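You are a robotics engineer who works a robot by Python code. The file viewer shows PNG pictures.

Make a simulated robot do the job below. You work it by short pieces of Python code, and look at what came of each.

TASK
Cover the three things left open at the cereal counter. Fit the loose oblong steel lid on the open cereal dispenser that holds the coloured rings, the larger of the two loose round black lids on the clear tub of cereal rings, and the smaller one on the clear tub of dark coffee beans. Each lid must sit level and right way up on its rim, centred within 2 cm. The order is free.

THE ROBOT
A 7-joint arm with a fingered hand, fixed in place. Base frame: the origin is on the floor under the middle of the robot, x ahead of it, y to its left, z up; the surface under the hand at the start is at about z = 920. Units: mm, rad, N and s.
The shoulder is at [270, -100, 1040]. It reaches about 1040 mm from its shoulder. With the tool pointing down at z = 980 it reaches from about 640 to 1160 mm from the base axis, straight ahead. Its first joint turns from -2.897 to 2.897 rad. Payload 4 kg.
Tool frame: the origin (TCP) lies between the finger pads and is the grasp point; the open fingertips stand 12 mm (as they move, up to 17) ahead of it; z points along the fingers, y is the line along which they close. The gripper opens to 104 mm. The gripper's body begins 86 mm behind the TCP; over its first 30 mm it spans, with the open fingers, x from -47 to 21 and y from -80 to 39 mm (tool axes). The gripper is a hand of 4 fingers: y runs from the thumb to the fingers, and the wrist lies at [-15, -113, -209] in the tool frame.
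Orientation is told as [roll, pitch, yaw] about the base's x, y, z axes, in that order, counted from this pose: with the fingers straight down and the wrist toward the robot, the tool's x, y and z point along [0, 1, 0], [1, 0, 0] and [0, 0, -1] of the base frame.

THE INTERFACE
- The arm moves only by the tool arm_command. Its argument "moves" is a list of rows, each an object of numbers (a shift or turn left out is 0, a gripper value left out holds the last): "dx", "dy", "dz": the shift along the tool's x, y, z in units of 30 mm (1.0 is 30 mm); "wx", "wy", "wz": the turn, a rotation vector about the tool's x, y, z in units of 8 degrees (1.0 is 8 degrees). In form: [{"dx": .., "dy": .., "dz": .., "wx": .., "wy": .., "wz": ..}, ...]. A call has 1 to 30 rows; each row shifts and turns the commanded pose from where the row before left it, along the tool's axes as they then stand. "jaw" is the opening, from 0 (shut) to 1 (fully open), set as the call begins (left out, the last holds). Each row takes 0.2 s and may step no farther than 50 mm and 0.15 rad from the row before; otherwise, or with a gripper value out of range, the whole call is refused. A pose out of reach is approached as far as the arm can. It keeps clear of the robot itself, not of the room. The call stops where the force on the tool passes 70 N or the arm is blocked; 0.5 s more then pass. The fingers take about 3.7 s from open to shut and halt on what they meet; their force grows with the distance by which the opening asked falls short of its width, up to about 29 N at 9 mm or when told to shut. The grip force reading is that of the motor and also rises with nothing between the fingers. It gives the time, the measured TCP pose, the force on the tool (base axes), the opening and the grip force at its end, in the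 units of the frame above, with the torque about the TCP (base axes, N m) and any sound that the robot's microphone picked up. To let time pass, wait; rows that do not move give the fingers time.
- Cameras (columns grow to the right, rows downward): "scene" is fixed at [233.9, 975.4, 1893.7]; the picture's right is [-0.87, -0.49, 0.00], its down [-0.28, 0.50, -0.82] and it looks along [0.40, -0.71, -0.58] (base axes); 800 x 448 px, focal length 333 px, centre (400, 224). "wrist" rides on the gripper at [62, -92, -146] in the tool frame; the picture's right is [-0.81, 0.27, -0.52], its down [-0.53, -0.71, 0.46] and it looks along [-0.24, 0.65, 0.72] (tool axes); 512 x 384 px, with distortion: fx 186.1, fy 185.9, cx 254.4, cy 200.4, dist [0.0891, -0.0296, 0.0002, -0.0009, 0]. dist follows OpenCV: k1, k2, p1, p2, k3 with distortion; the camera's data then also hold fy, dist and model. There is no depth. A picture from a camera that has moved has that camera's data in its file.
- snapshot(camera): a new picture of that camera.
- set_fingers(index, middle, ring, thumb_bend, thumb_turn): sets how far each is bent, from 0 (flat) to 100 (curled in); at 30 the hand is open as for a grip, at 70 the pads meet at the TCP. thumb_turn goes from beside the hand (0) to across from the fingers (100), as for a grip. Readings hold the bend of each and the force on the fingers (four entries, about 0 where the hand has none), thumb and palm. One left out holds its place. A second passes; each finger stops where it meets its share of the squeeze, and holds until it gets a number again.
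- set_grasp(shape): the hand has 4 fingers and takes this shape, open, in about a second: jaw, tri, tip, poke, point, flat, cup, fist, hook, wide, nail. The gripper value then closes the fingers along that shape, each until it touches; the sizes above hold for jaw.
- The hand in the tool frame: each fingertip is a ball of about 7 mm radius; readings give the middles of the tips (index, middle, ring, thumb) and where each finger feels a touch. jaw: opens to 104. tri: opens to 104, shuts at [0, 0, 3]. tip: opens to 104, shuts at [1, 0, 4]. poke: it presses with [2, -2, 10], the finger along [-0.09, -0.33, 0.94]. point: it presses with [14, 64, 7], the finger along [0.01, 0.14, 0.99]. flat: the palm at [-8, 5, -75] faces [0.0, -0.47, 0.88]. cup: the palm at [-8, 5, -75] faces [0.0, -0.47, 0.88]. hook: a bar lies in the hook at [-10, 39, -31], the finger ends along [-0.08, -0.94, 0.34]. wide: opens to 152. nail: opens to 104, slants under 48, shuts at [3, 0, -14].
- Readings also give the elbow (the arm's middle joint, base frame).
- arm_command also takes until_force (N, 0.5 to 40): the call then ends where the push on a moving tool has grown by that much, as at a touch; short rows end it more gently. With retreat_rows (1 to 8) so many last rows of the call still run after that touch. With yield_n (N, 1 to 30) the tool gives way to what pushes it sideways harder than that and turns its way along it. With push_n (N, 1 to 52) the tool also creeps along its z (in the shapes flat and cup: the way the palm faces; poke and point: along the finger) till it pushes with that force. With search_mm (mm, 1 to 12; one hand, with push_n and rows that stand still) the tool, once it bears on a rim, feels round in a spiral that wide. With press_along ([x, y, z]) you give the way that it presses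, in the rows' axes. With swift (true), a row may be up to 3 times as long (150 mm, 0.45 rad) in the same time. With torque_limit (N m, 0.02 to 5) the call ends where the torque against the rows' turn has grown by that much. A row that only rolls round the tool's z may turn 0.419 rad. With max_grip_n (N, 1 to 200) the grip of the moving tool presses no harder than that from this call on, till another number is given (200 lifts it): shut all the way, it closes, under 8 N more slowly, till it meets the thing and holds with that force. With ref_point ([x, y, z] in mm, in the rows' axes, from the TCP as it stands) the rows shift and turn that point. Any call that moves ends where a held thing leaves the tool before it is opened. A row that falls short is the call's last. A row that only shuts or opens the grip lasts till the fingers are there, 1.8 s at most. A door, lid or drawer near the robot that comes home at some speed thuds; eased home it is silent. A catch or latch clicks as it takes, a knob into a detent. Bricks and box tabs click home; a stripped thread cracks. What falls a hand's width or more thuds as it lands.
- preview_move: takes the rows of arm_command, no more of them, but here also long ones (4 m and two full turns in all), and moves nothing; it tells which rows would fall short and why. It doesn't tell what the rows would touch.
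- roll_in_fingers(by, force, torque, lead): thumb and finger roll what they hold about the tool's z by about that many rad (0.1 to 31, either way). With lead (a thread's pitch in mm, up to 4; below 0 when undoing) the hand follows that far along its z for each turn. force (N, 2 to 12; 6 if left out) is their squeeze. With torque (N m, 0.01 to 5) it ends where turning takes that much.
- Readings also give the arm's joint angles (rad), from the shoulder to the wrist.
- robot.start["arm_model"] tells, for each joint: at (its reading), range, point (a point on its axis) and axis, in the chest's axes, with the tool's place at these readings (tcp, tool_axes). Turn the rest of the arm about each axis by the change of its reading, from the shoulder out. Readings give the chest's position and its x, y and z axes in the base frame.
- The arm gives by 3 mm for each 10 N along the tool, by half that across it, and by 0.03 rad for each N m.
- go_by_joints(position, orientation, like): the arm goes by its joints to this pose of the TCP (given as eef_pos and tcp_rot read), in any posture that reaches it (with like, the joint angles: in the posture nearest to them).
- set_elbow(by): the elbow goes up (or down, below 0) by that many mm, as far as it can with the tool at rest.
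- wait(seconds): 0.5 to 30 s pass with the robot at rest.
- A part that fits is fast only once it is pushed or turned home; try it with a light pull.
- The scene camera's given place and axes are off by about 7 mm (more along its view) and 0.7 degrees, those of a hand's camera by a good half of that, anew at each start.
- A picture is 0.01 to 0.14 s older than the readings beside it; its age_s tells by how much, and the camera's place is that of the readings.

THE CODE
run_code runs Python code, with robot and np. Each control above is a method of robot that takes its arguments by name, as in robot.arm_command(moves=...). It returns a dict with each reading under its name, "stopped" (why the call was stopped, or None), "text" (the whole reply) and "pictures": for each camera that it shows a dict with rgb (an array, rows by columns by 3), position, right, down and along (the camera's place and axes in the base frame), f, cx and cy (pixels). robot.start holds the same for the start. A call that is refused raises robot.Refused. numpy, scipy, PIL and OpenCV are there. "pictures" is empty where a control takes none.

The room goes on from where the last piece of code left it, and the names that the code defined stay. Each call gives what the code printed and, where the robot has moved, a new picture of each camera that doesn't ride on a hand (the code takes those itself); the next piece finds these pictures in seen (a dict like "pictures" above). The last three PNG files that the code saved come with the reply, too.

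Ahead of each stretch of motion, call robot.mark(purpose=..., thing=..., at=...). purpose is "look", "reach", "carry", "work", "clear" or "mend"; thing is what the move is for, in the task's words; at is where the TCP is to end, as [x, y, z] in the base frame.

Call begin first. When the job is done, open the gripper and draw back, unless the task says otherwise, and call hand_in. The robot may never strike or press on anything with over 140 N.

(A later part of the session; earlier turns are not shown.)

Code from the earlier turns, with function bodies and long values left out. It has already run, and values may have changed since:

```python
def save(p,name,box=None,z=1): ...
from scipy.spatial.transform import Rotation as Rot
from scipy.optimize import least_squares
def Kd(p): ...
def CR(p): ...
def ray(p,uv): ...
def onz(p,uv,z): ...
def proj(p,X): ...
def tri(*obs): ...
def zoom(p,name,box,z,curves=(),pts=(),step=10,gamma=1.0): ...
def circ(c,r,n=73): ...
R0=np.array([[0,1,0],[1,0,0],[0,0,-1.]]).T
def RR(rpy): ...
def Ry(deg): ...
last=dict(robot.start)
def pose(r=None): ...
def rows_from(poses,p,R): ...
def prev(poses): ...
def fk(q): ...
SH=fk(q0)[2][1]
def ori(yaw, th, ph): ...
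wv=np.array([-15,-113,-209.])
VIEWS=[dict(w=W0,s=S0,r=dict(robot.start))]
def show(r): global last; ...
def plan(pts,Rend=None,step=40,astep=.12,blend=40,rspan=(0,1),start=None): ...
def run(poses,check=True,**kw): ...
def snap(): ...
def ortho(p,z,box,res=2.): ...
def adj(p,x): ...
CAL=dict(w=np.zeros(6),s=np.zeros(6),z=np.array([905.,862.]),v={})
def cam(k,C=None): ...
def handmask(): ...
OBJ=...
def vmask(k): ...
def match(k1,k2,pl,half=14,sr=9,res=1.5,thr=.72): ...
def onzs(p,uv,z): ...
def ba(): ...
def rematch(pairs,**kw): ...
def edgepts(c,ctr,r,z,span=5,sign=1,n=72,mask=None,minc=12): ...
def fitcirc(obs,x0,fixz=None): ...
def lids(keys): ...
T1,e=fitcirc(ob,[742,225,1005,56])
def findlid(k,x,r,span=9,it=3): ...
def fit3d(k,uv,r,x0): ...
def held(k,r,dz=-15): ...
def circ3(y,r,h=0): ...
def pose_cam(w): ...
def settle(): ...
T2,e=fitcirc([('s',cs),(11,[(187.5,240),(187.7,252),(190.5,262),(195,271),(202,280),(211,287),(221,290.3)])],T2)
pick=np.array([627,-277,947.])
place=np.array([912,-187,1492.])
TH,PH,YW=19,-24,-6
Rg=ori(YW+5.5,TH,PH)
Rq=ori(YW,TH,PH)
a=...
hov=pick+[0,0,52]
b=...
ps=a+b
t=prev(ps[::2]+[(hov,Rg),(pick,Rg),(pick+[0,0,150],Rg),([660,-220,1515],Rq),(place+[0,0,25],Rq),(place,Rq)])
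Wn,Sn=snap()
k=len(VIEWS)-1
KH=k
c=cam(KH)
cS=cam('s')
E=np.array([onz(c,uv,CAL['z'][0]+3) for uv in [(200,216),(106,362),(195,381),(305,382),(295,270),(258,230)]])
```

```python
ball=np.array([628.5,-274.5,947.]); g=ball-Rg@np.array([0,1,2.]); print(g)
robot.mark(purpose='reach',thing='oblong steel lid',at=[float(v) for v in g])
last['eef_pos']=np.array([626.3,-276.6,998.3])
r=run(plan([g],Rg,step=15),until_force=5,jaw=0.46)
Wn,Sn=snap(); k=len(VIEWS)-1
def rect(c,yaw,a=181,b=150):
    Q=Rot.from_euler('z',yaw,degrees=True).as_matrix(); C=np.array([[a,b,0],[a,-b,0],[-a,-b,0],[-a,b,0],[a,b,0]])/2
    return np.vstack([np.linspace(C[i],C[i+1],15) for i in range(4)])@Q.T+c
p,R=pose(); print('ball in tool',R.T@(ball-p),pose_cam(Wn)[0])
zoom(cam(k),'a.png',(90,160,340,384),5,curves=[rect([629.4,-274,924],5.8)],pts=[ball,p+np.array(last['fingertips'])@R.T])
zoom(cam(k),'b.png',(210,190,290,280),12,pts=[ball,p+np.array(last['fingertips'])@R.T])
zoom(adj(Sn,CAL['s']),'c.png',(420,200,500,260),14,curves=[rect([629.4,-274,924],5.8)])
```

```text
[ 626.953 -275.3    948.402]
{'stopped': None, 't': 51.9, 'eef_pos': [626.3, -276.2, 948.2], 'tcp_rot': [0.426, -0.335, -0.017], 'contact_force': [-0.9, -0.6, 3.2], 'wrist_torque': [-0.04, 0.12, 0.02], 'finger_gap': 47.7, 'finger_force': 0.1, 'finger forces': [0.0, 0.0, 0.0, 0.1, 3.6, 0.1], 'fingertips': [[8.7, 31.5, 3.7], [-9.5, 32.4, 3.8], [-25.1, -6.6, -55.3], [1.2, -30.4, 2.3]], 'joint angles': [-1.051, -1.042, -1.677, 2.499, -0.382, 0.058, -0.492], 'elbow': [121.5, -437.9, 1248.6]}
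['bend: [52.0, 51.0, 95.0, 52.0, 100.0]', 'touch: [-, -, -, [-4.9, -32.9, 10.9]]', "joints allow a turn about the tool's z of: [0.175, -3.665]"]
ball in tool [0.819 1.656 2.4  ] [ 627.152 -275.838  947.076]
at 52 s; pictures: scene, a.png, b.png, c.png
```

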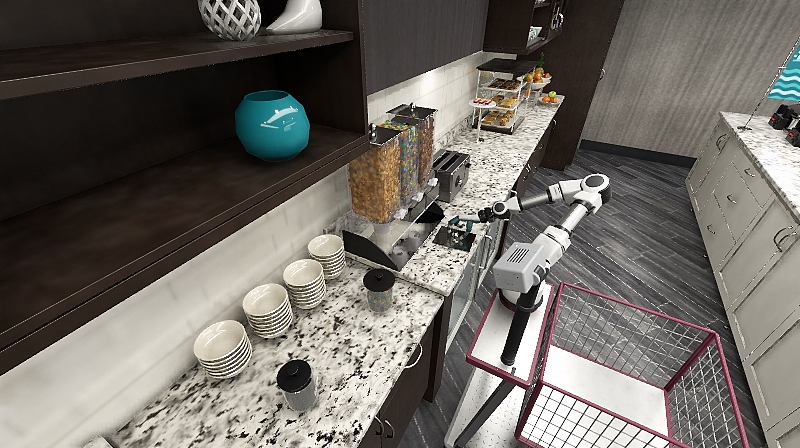

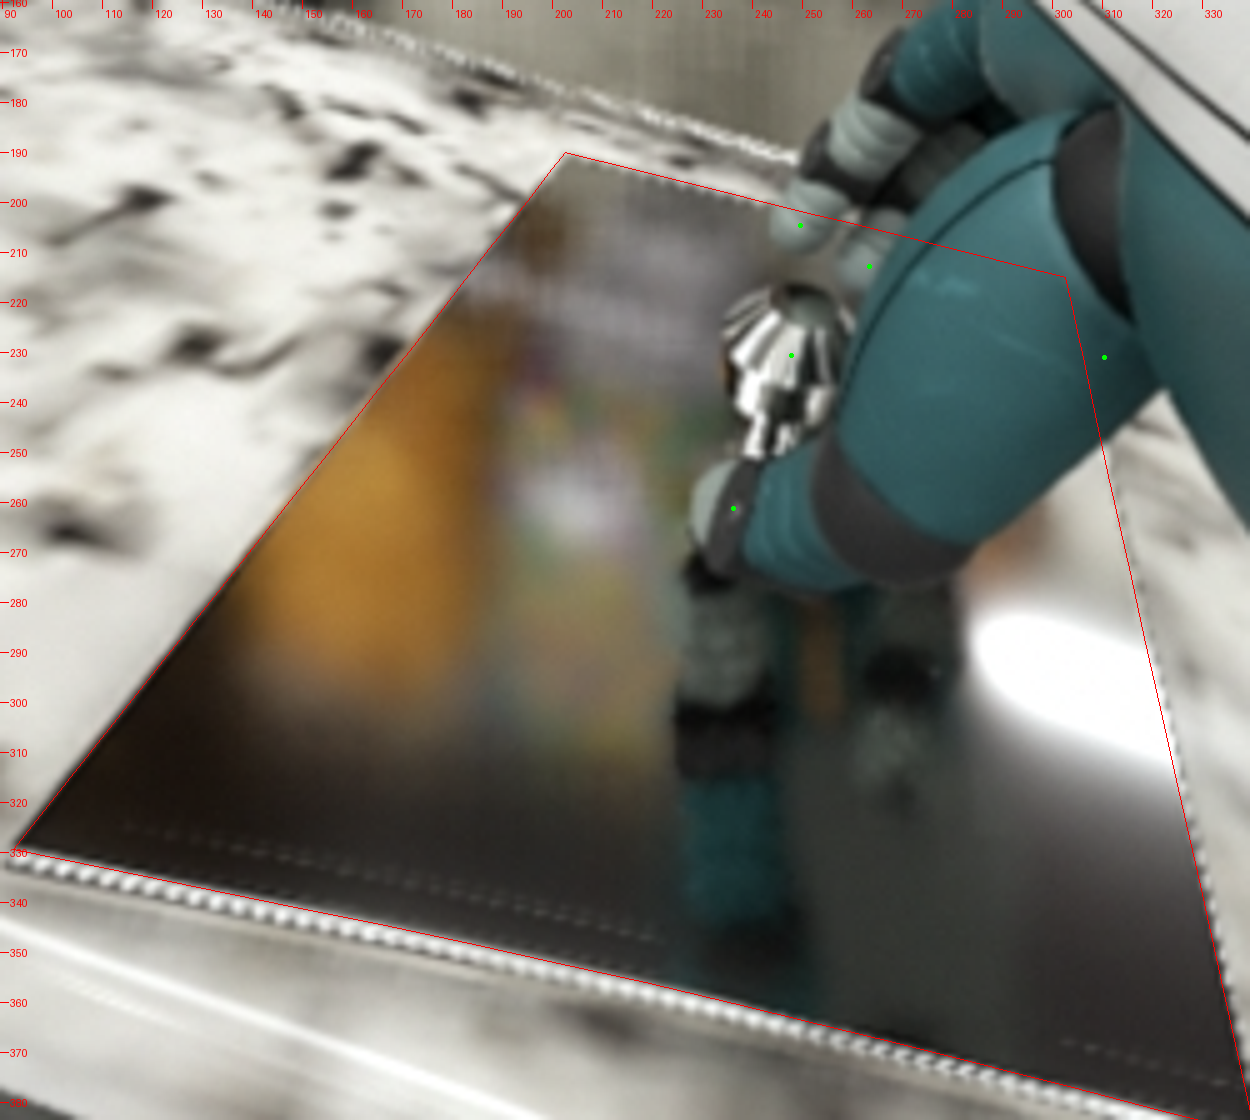

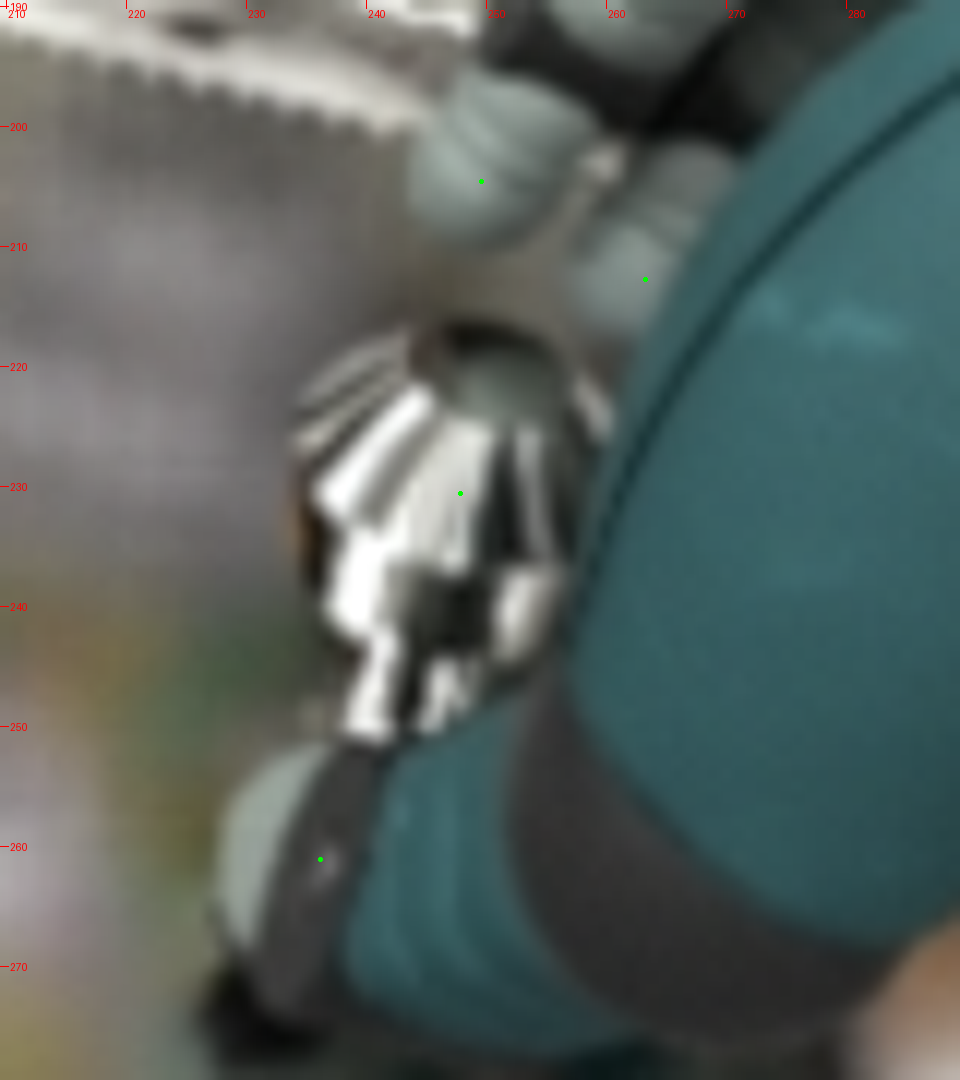

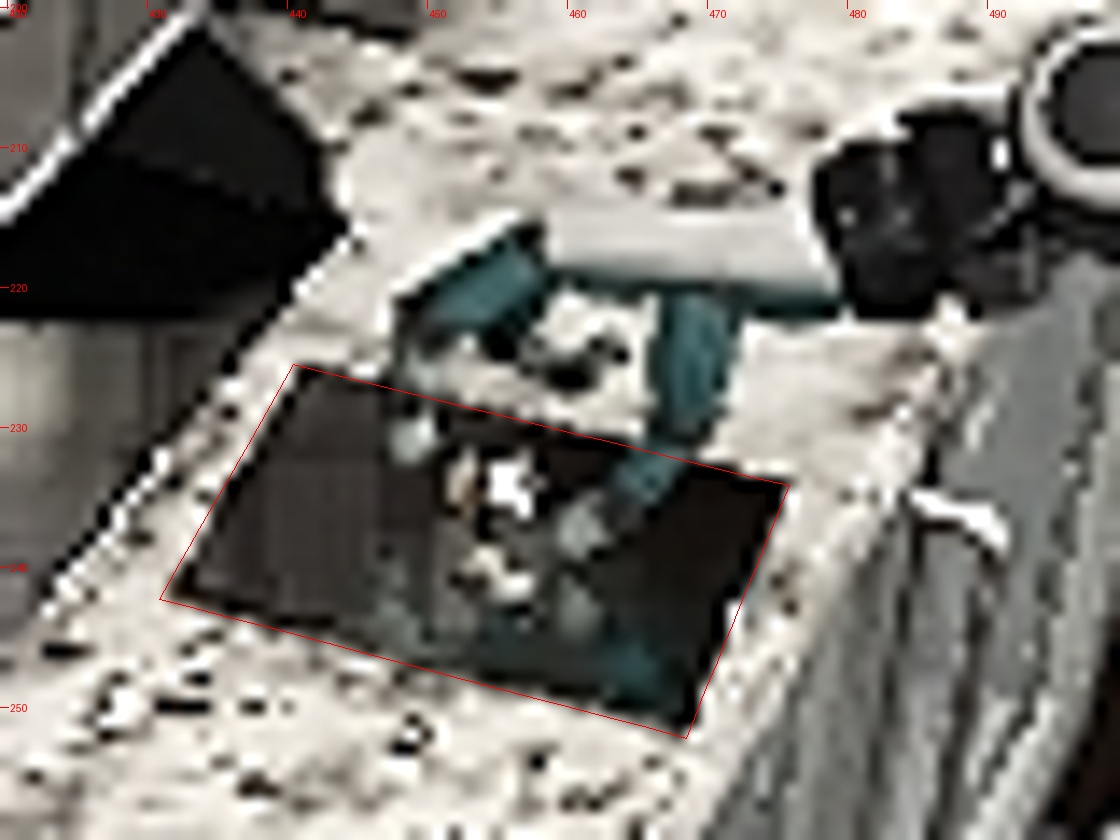

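```python
KG=k
r=show(robot.arm_command(moves=[{}],jaw=0.0,max_grip_n=20))
Wn,Sn=snap(); k=len(VIEWS)-1
p,R=pose()
zoom(cam(k),'a.png',(70,150,370,384),4.5,curves=[rect([629.4,-274,924],5.8)],pts=[ball,p+np.array(last['fingertips'])@R.T])
zoom(adj(Sn,CAL['s']),'c.png',(420,200,500,260),14,curves=[rect([629.4,-274,924],5.8)])
```

```text
{'stopped': None, 't': 53.8, 'eef_pos': [627.8, -274.9, 947.4], 'tcp_rot': [0.423, -0.336, -0.016], 'contact_force': [0.4, 0.0, -0.5], 'wrist_torque': [-0.03, -0.02, 0.06], 'finger_gap': 20.7, 'finger_force': 15.9, 'finger forces': [5.2, 5.4, 0.1, 0.0, 22.4, 0.0], 'fingertips': [[7.9, 16.0, 4.0], [-9.2, 13.4, 2.7], [-25.2, -7.3, -60.6], [0.2, -15.1, 1.5]], 'joint angles': [-1.052, -1.044, -1.681, 2.501, -0.384, 0.054, -0.496], 'elbow': [119.3, -439.8, 1250.7]}
['mean force: [0.0, -0.19, 0.69]', 'bend: [63.0, 66.0, 99.0, 61.0, 100.0]', 'touch: [[7.3, 12.8, 0.1], [-7.3, 9.0, 2.2], -, [-1.2, -13.9, 0.4]]', "joints allow a turn about the tool's z of: [0.175, -3.665]"]
at 54 s; pictures: scene, a.png, c.png
```

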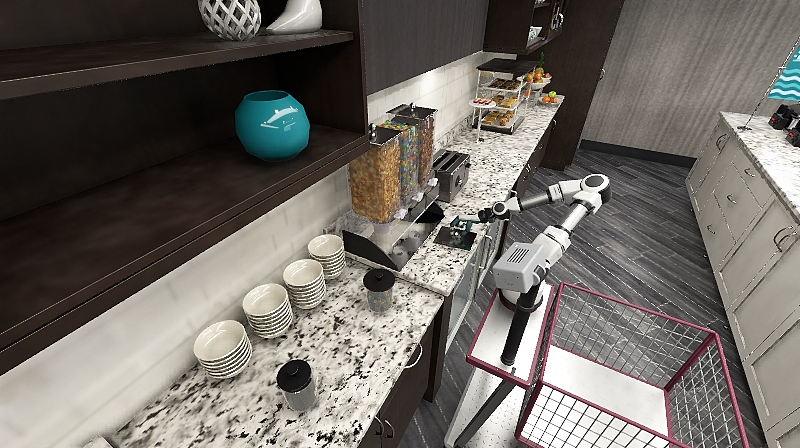

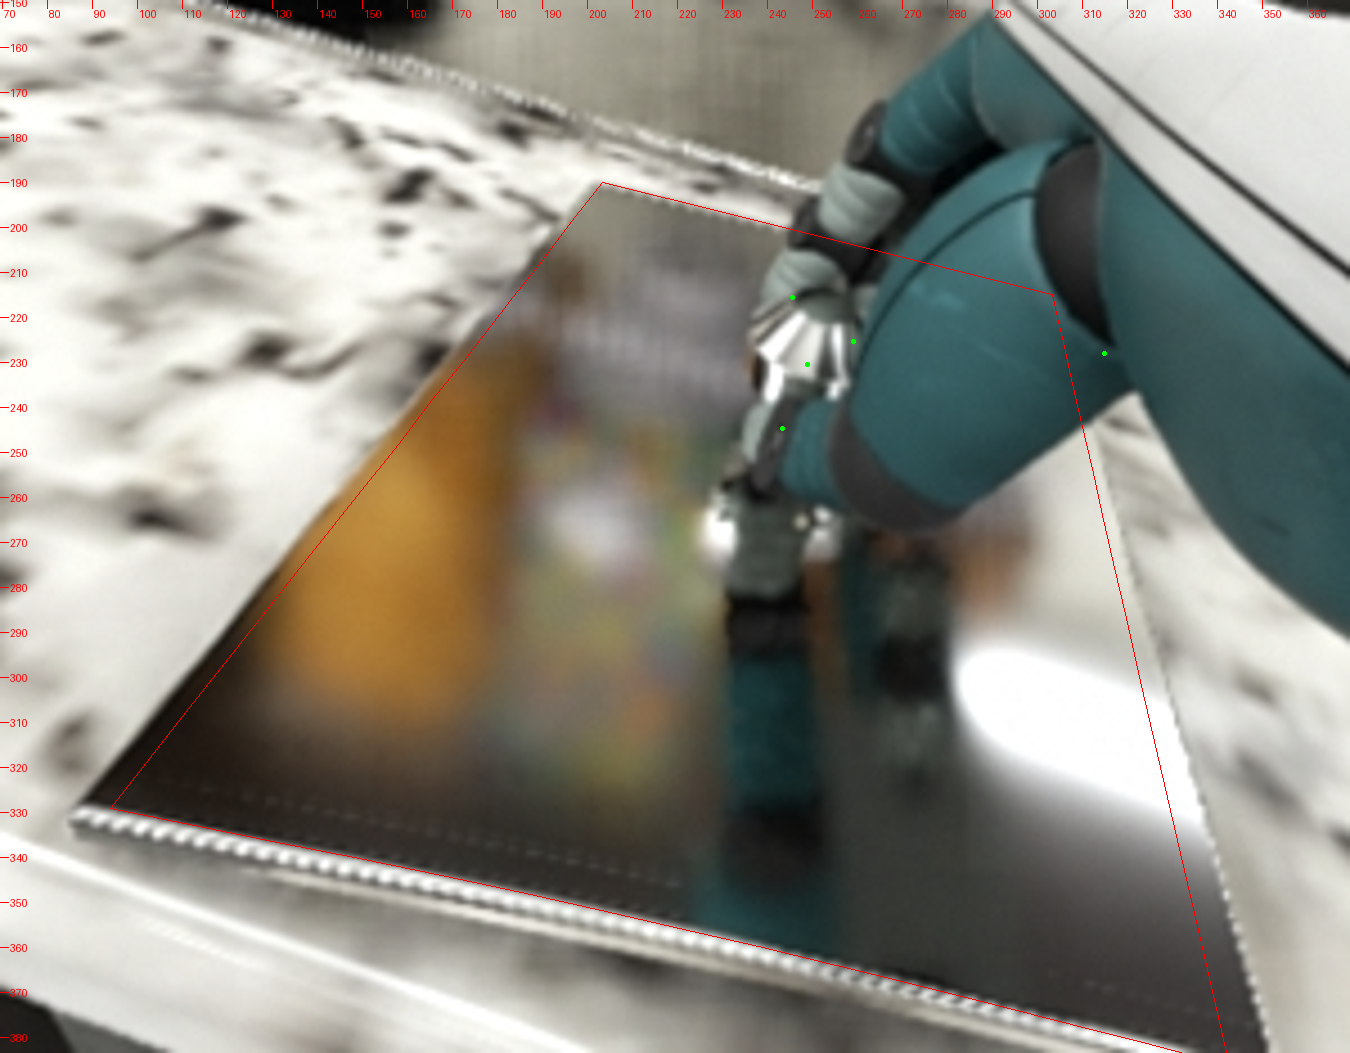

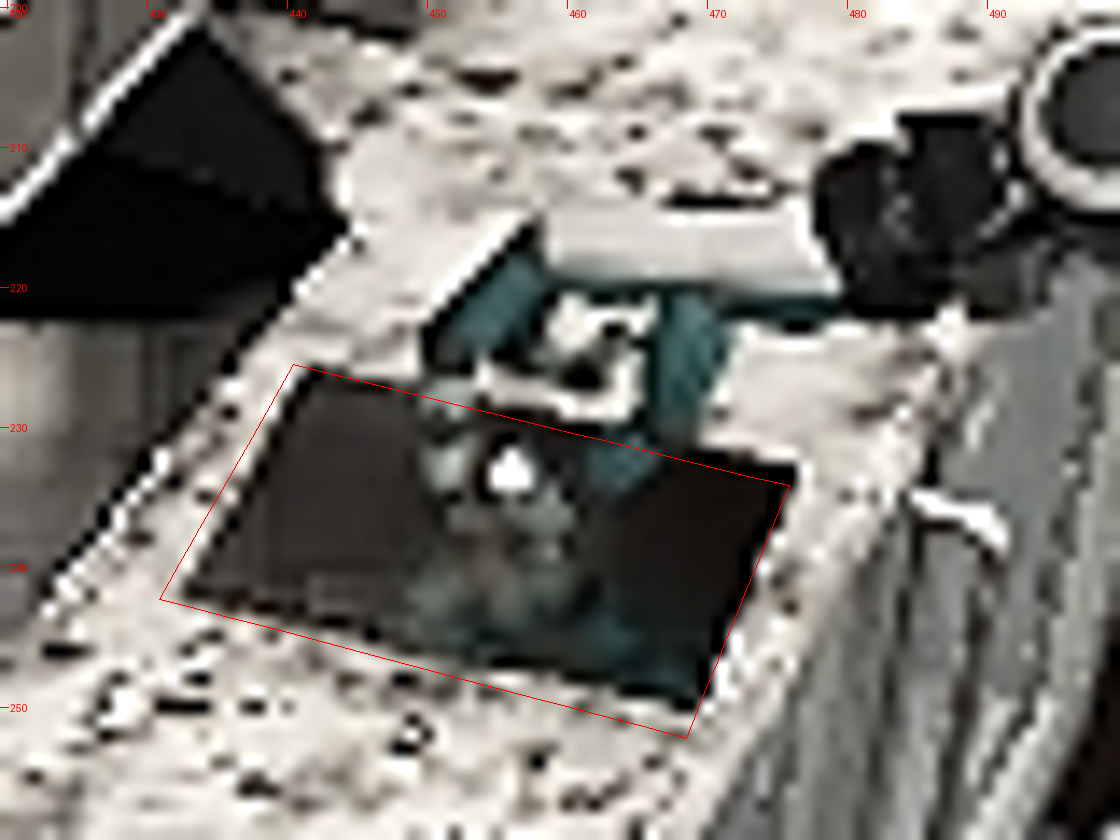

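```python
KC=k
robot.mark(purpose='carry',thing='oblong steel lid',at=[628,-272,1010])
r=run(plan([[628,-272,1010]],Rg,step=24))
Wn,Sn=snap(); k=len(VIEWS)-1
p,R=pose()
zoom(cam(k),'a.png',(60,150,380,384),4.5)
zoom(adj(Sn,CAL['s']),'c.png',(420,190,500,250),14)
```

```text
{'stopped': None, 't': 55.3, 'eef_pos': [625.7, -271.4, 1010.4], 'tcp_rot': [0.417, -0.327, -0.005], 'contact_force': [-0.1, 1.0, -1.3], 'wrist_torque': [0.01, -0.03, -0.02], 'finger_gap': 18.7, 'finger_force': 20.0, 'finger forces': [9.1, 8.6, 0.0, 0.0, 30.7, 0.0], 'fingertips': [[8.6, 16.2, 2.9], [-10.0, 13.3, 2.1], [-24.7, -4.4, -65.9], [0.5, -14.7, 1.5]], 'joint angles': [-0.965, -0.976, -1.477, 2.464, -0.3, 0.185, -0.419], 'elbow': [102.3, -408.8, 1279.9]}
['bend: [64.0, 66.0, 100.0, 62.0, 100.0]', 'touch: [[8.4, 13.4, -1.1], [-7.2, 10.2, 1.3], -, [-1.1, -13.4, 1.9]]', "joints allow a turn about the tool's z of: [1.047, -3.665]"]
at 55 s; pictures: scene, a.png, c.png
```

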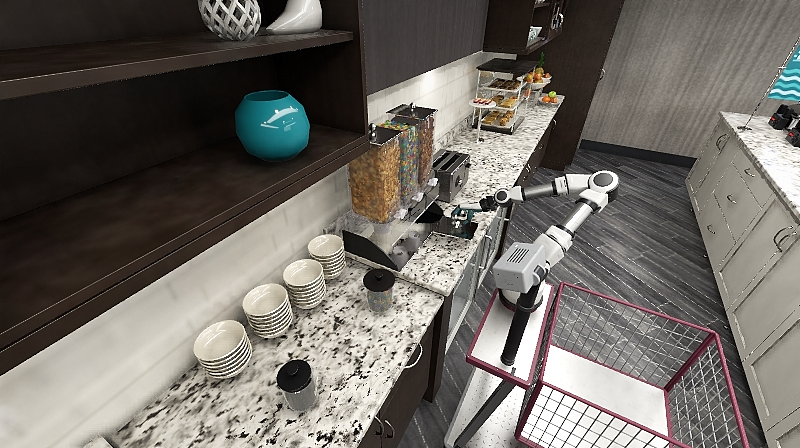

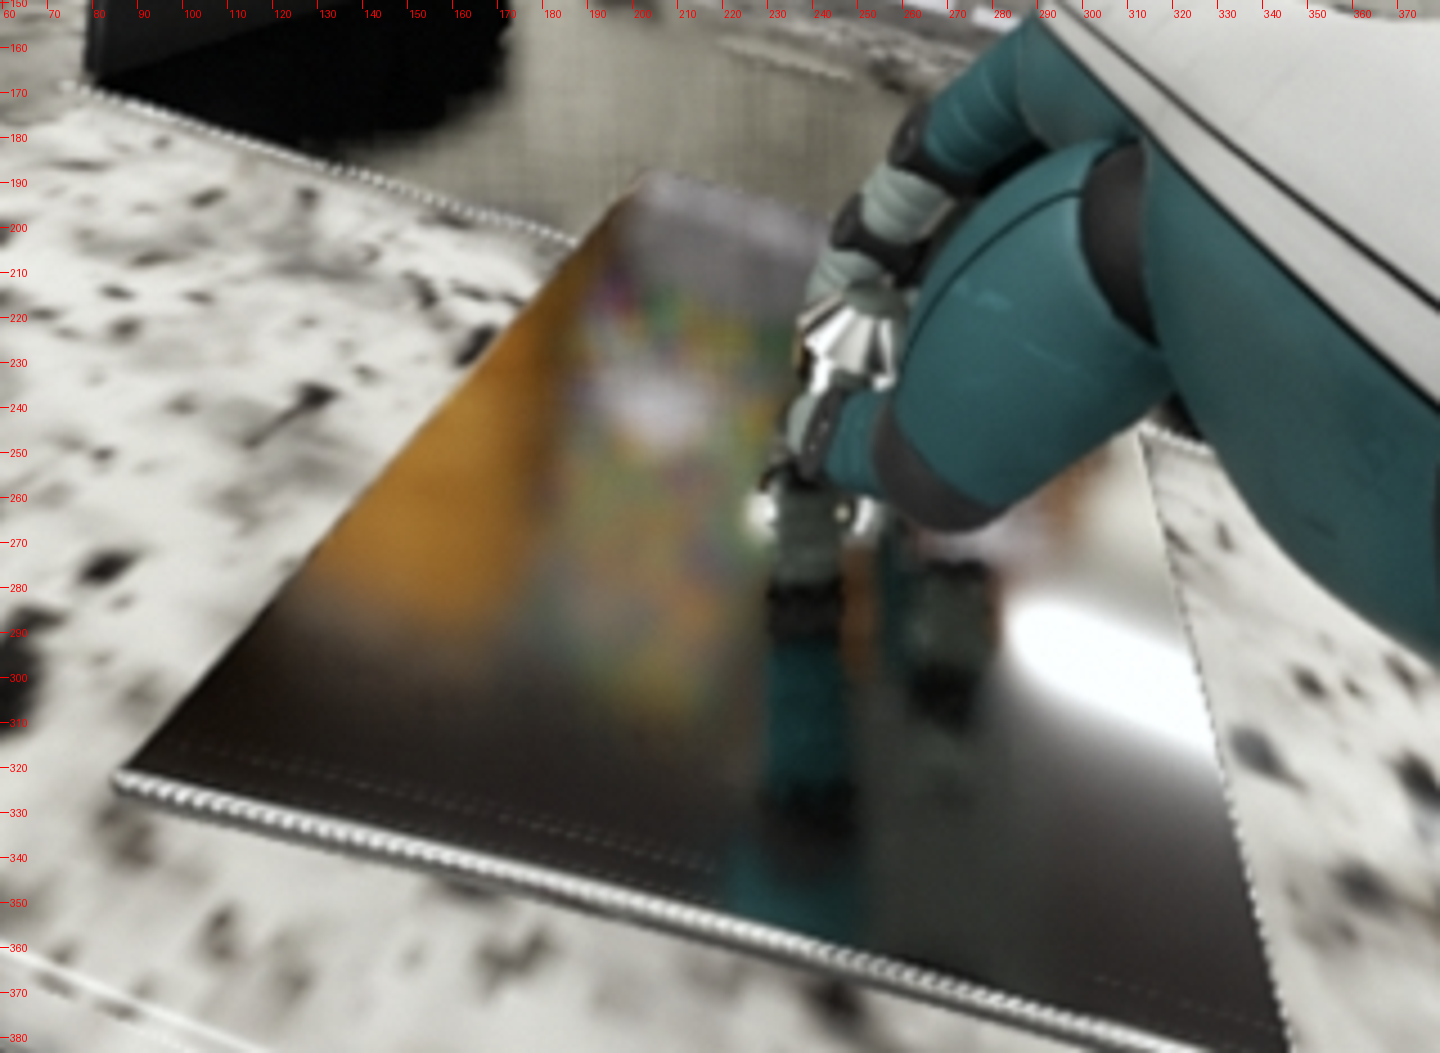

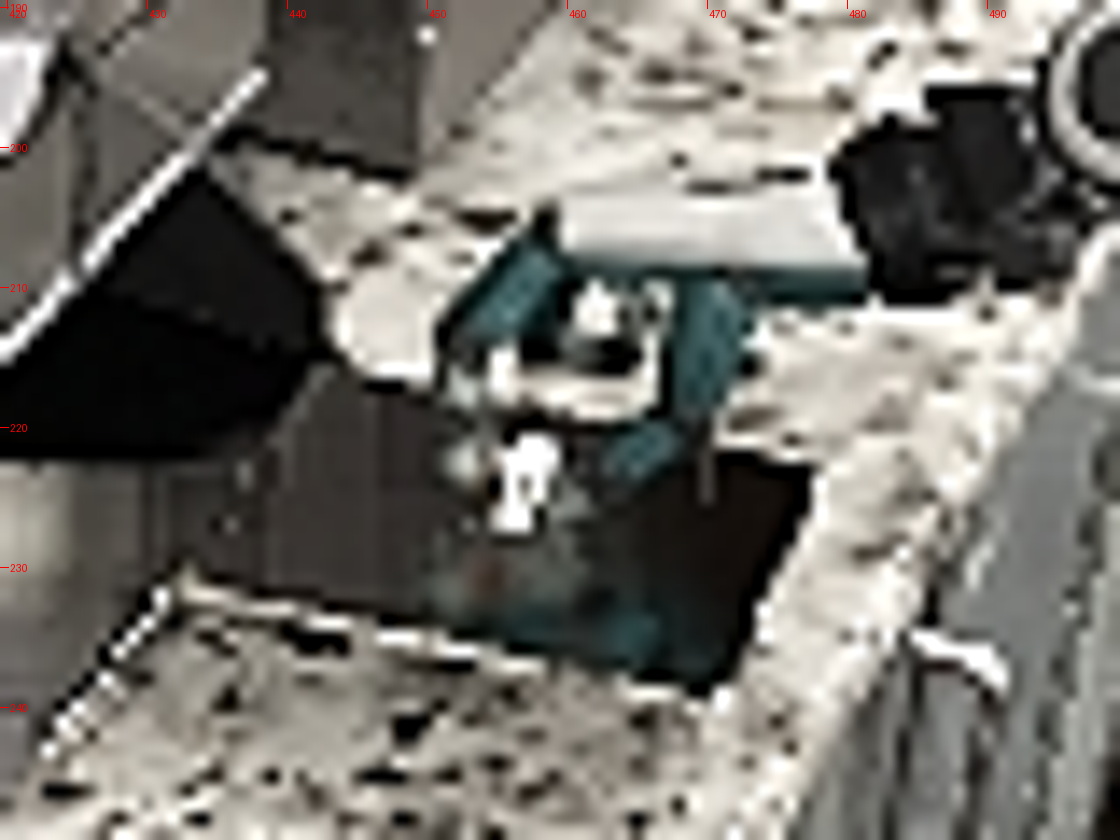

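```python
def fitrect(obs,x0,a=181,b=150):
    # obs: (camera, edge, pixels); edges: L(+y) R(-y) N(-x) F(+x)
    def f(x):
        Q=Rot.from_euler('xyz',x[3:]).as_matrix(); out=[]
        for c,e,uvs in obs:
            A,B={'L':([-a,b],[a,b]),'R':([-a,-b],[a,-b]),'N':([-a,b],[-a,-b]),'F':([a,b],[a,-b])}[e]
            A=x[:3]+Q@np.r_[A,0]/2-c['position'];B=x[:3]+Q@np.r_[B,0]/2-c['position'];n=np.cross(A,B);n/=np.linalg.norm(n)
            out+=[n@ray(c,u)[1]*c['f'] for u in uvs]
        return np.array(out)
    s=least_squares(f,x0,x_scale=[1,1,1,.01,.01,.01],loss='soft_l1',f_scale=.5); print('lid',s.x[:3],np.degrees(s.x[3:]),np.abs(s.fun).mean().round(2)); return s.x
def rect6(x,a=181,b=150): return rect(np.zeros(3),0,a,b)@Rot.from_euler('xyz',x[3:]).as_matrix().T+x[:3]
c=cam(k);s=adj(Sn,CAL['s'])
EW=[('L',[(204,187),(187.5,204),(150,246),(122,280),(86,320)]),('N',[(86,320),(180,343),(260,363.5),(325,381)]),('R',[(312.5,247),(322,286),(332,326),(346,381)]),('F',[(204,187),(222,191.5),(241,197.5)])]
x=fitrect([(c,e,u) for e,u in EW],[626,-271,992,0,0,.1])
x=fitrect([(c,e,u) for e,u in EW]+[(s,'L',[(433,230.3),(470.5,238.5)]),(s,'N',[(471,238.5),(478,222.7)]),(s,'R',[(478,222.7),(446,216.7)])],x)
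p,R=pose_cam(Wn); Q=Rot.from_euler('xyz',x[3:]).as_matrix(); offL=R.T@(x[:3]-p); QL=R.T@Q
Rq=QL.T; lidT=np.array([912,-185.5,1470]); tg=lidT-Rq@offL
print(offL,tg,np.degrees(Rot.from_matrix(Rq@R0.T).as_euler('xyz')),np.linalg.norm(tg+[0,0,25]+Rq@wv-SH))
t=prev([([632,-245,1250],Rq),([680,-200,1535],Rq),(tg+[0,0,25],Rq),(tg,Rq)]);print(t)
assert t.startswith('every')
robot.mark(purpose='carry',thing='oblong steel lid',at=[700,-192,1540])
r=run(plan([[630,-250,1250],[650,-205,1525],[700,-192,1540]],Rq,step=42,blend=50))
Wn,Sn=snap(); k=len(VIEWS)-1; KT=k
zoom(cam(k),'a.png',(0,0,512,384),2.8,step=20)
zoom(adj(Sn,CAL['s']),'c.png',(355,75,485,160),11)
```

```text
lid [ 625.433 -270.193  993.424] [1.268 2.382 5.587] 0.3
lid [ 625.372 -270.606  993.399] [1.989 2.567 5.756] 0.4
[-5.576 -5.032 13.919] [ 911.225 -185.485 1485.798] [ 22.059 -21.353  -5.469] 776.7606865858979
every row is in reach
fingertips at the last pose, as now bent (base frame): [[927.0, -178.0, 1493.0], [925.0, -195.0, 1485.0], [883.0, -231.0, 1533.0], [898.0, -183.0, 1479.0]]
{'stopped': None, 't': 59.6, 'eef_pos': [700.2, -192.3, 1540.2], 'tcp_rot': [0.389, -0.374, -0.098], 'contact_force': [-0.9, 0.2, -1.9], 'wrist_torque': [-0.01, 0.02, 0.04], 'finger_gap': 18.1, 'finger_force': 20.8, 'finger forces': [10.8, 9.7, 0.0, 0.0, 52.9, 0.0], 'fingertips': [[9.0, 15.9, 3.4], [-9.0, 10.7, 2.7], [-24.7, -4.4, -65.9], [1.7, -12.2, 1.1]], 'joint angles': [-0.878, -0.34, -0.885, 1.225, 0.082, 1.098, 0.033], 'elbow': [218.9, -210.2, 1448.9]}
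['bend: [64.0, 68.0, 100.0, 62.0, 100.0]', 'touch: [[8.2, 12.0, 1.0], [-6.9, 12.0, -2.0], -, [-1.9, -12.3, 1.2]]', "joints allow a turn about the tool's z of: [1.571, -1.571]"]
at 60 s; pictures: scene, a.png, c.png
```

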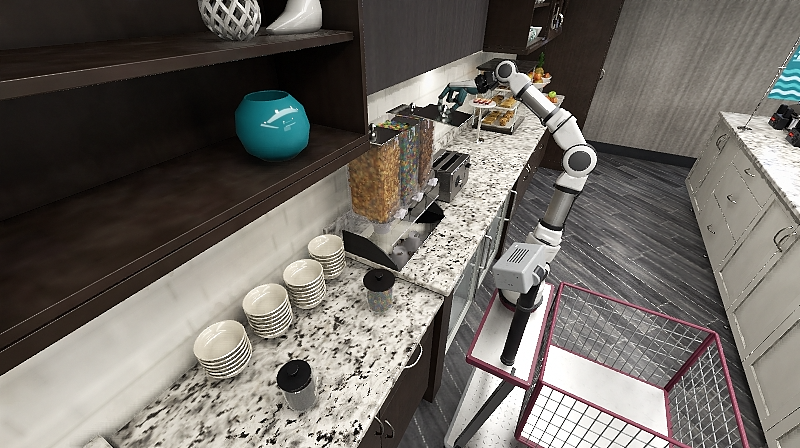

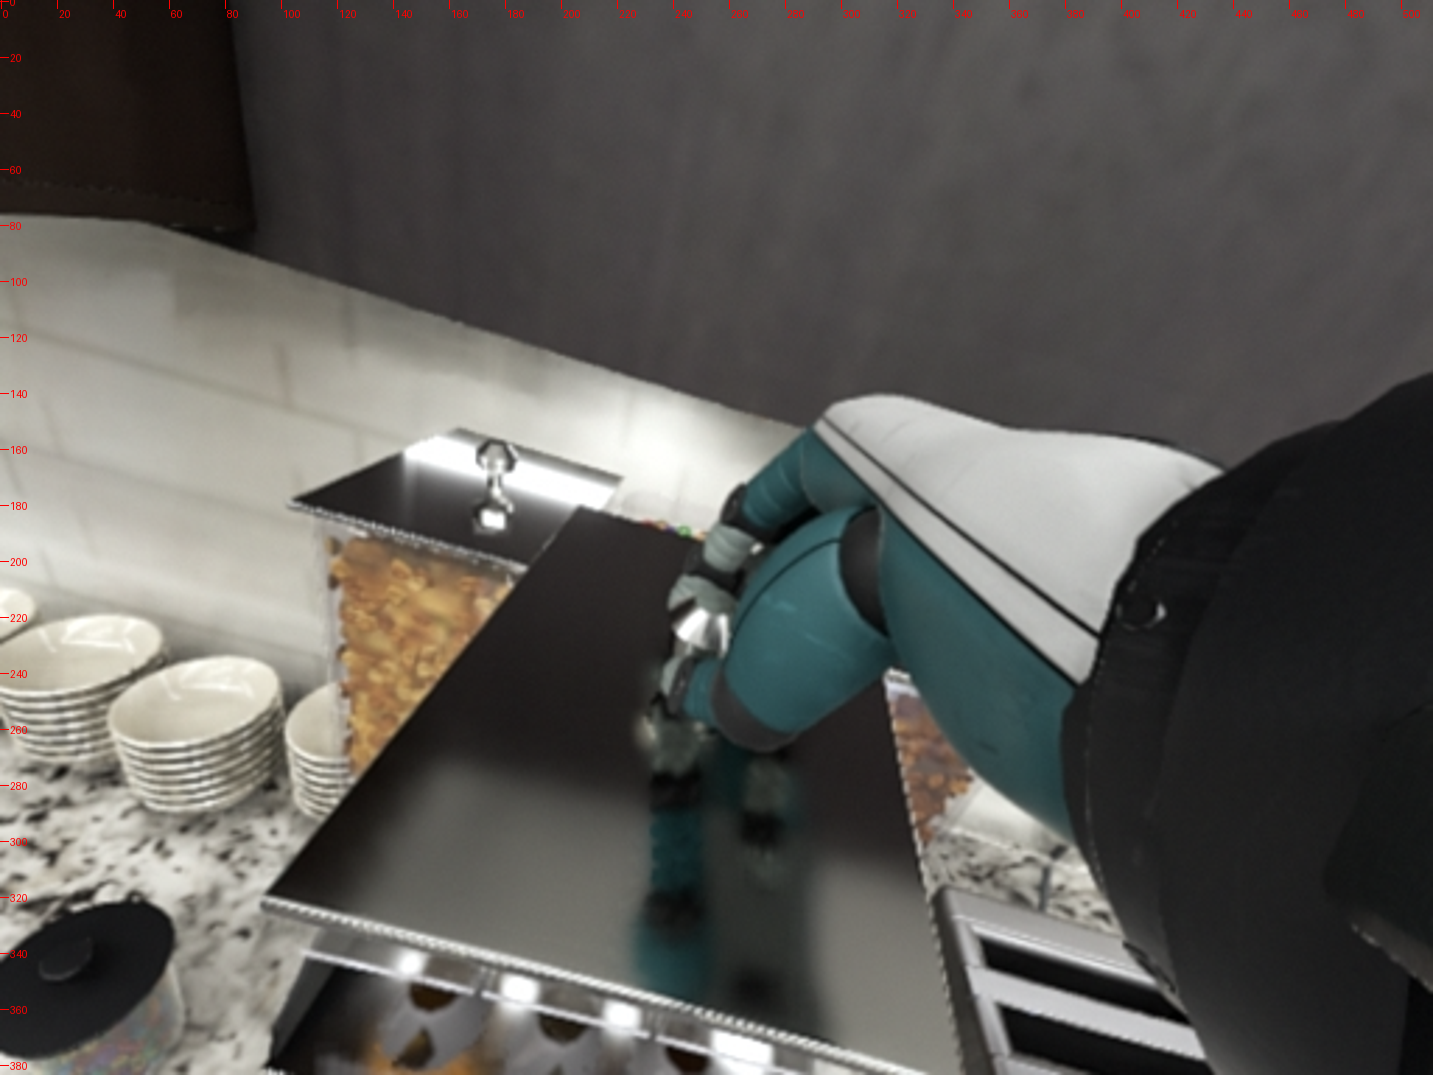

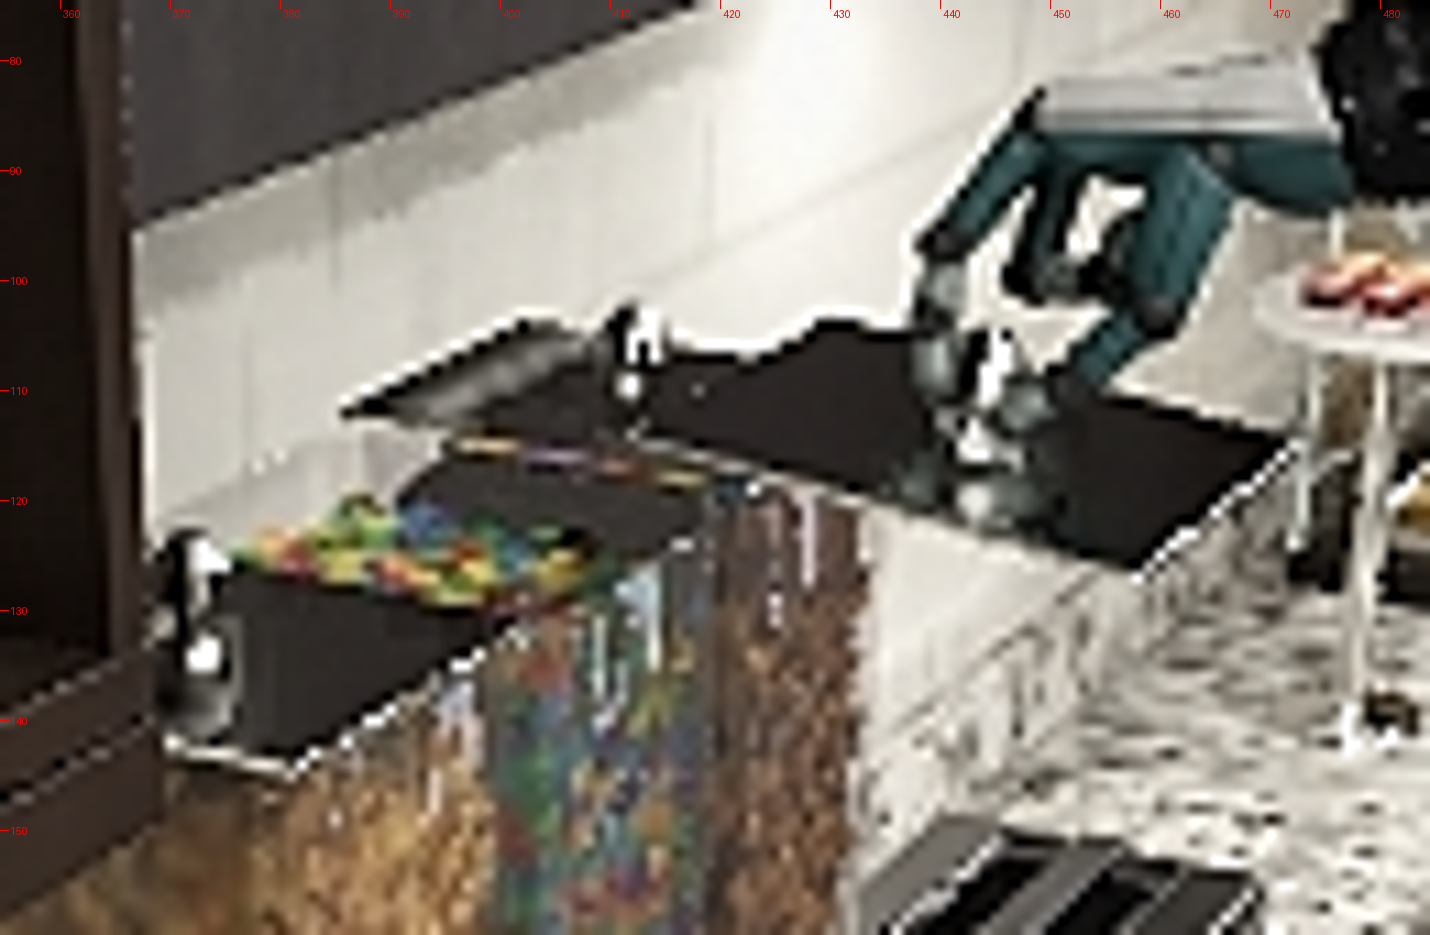

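```python
VIEWS[KT]['w']=Wn=settle()
zoom(cam(KT),'a.png',(90,140,270,220),8,gamma=.7)
zoom(cam(KT),'b.png',(70,160,380,384),4.6,gamma=.8)
```

```text
settled [ 701.11  -191.372 1540.688] [ 0.39  -0.373 -0.097]
at 60 s; pictures: a.png, b.png
```

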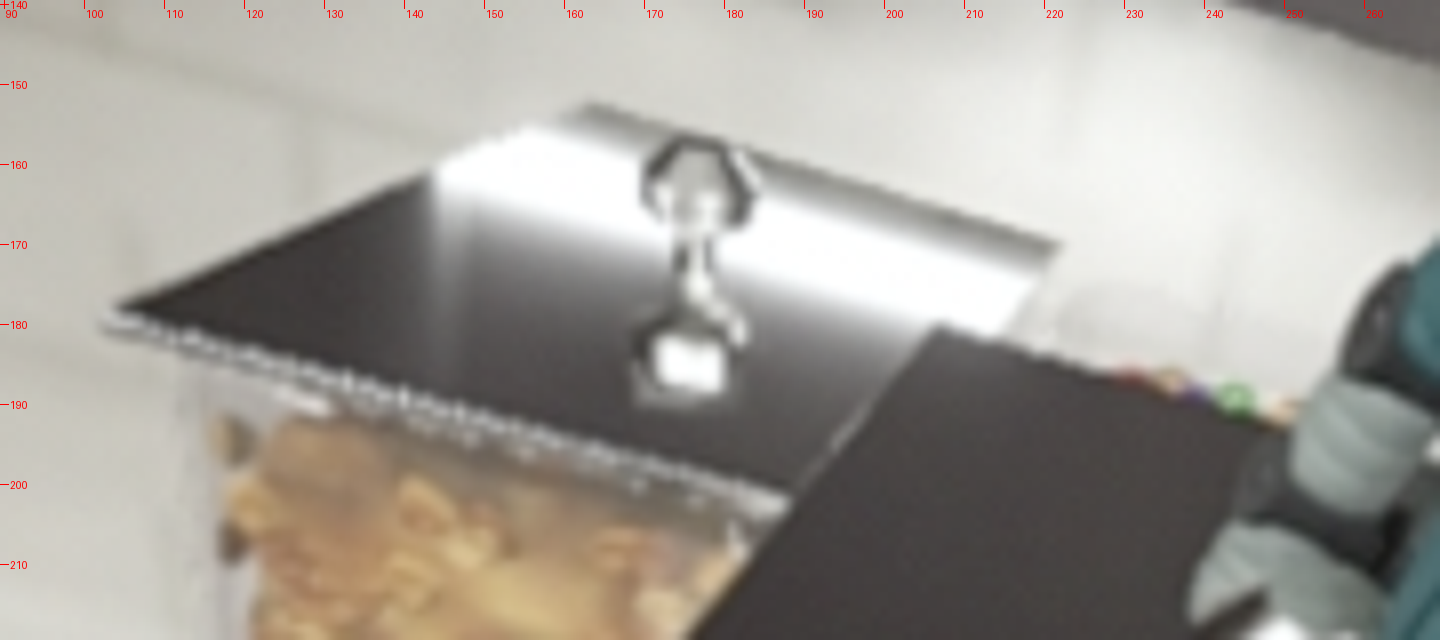

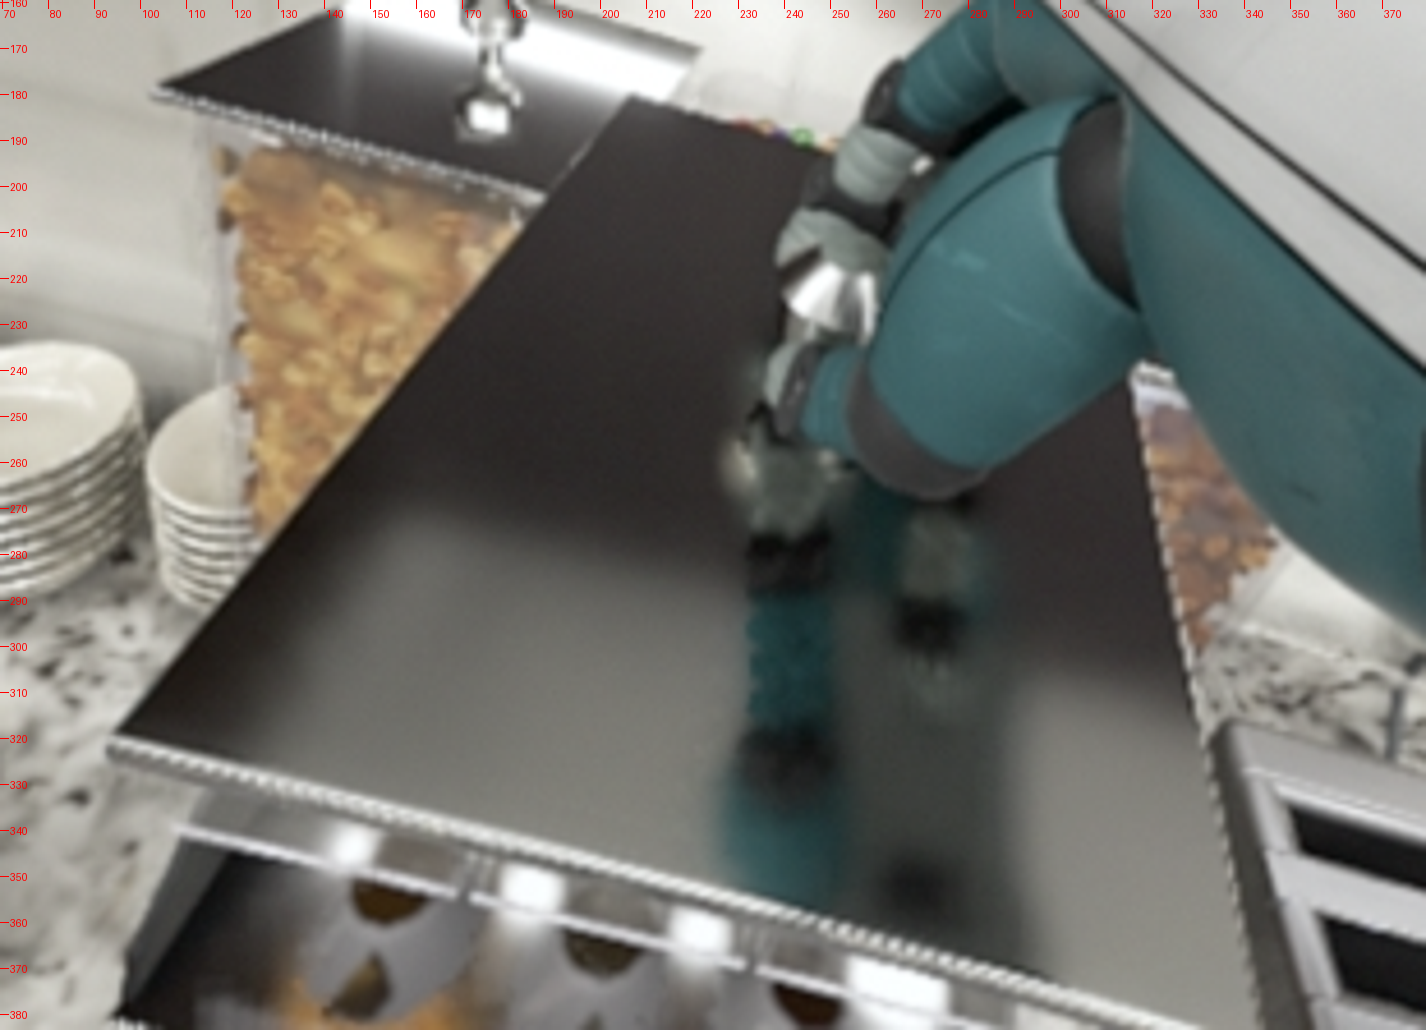

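```python
c=cam(KT);s=adj(Sn,CAL['s'])
print('left knob',tri((c,(176.7,162.7)),(s,(372,126.5))))
print('left front corners',tri((c,(103,178)),(s,(380.5,144))),tri((c,(189,201)),(s,(403,130.7))))
NW=[('L',[(103,178),(143,160.7),(162.5,152)]),('F',[(162.5,152),(195,161.5),(222,170)]),('R',[(222,170),(213,181),(194,195.5)]),('N',[(103,178),(150,190),(187,200.6)])]
xn=fitrect([(c,e,u) for e,u in NW],[912,-24,1470,0,0,0])
NS=[(s,'N',[(380.5,144),(403,130.7)]),(s,'L',[(370,141.5),(380.5,144)]),(s,'R',[(403,130.7),(378,126.3)])]
xn=fitrect([(c,e,u) for e,u in NW]+NS,xn)
for z in (1466,1469,1472):
    print(z,np.array([onz(c,u,z) for u in [(103,178),(162.5,152),(222,170),(189,201),(320,240)]]).round(1).tolist())
    print('  ',np.array([onz(s,u,z) for u in [(380.5,144),(403,130.7),(423,119),(437.5,109.7),(385.5,112),(403,103.5)]]).round(1).tolist())
EW=[('L',[(206.5,180),(188,203),(158,240),(125,280),(93.5,318.5)]),('N',[(93.5,318.5),(180,342.5),(260,363.5),(325,381)]),('R',[(315,242),(323,280),(331.5,320),(344,380)]),('F',[(206.5,180),(226,185.7),(248,192.5)])]
x=fitrect([(c,e,u) for e,u in EW],[701,-191,1524,0,0,0])
x=fitrect([(c,e,u) for e,u in EW]+[(s,'L',[(413,114),(433,119.8),(457,126.5)]),(s,'N',[(458,126.5),(472,114.5)]),(s,'R',[(472,114.5),(456,110.2),(430,103.3)])],x)
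zoom(c,'a.png',(70,140,380,384),4.4,gamma=.8,curves=[rect6(x),rect6(xn)])
zoom(s,'c.png',(355,75,485,160),11,curves=[rect6(x),rect6(xn),rect6(xn-[0,323,0,0,0,0])])
```

```text
left knob (array([ 908.868,  -24.192, 1495.351]), [1.4, 1.4])
left front corners (array([ 825.169,   52.998, 1470.869]), [0.4, 0.4]) (array([ 816.382,  -89.257, 1476.618]), [1.6, 1.6])
lid [ 920.611  -17.495 1468.794] [-1.17   0.096 -2.297] 0.63
lid [ 915.24   -20.748 1471.337] [-0.451  0.484 -0.744] 0.51
1466 [[833.0, 59.7, 1466.0], [1017.1, 60.8, 1466.0], [1014.8, -94.8, 1466.0], [834.9, -83.0, 1466.0], [829.3, -323.6, 1466.0]]
   [[831.1, 43.2, 1466.0], [828.1, -112.6, 1466.0], [824.2, -277.4, 1466.0], [825.9, -428.9, 1466.0], [1007.1, -281.7, 1466.0], [1005.7, -437.8, 1466.0]]
1469 [[828.6, 55.8, 1469.0], [1009.7, 57.0, 1469.0], [1007.5, -96.2, 1469.0], [830.5, -84.6, 1469.0], [824.9, -321.4, 1469.0]]
   [[827.1, 49.7, 1469.0], [824.1, -105.1, 1469.0], [820.2, -268.8, 1469.0], [821.9, -419.2, 1469.0], [1001.8, -273.0, 1469.0], [1000.4, -428.0, 1469.0]]
1472 [[824.2, 51.9, 1472.0], [1002.4, 53.1, 1472.0], [1000.2, -97.6, 1472.0], [826.0, -86.2, 1472.0], [820.6, -319.1, 1472.0]]
   [[823.0, 56.1, 1472.0], [820.0, -97.6, 1472.0], [816.1, -260.1, 1472.0], [817.8, -409.5, 1472.0], [996.5, -264.3, 1472.0], [995.1, -418.2, 1472.0]]
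lid [ 703.493 -192.957 1528.11 ] [ 0.287 -4.418 -0.407] 0.2
lid [ 703.702 -192.329 1528.015] [-0.654 -4.716 -0.504] 0.34
at 60 s; pictures: a.png, c.png
```

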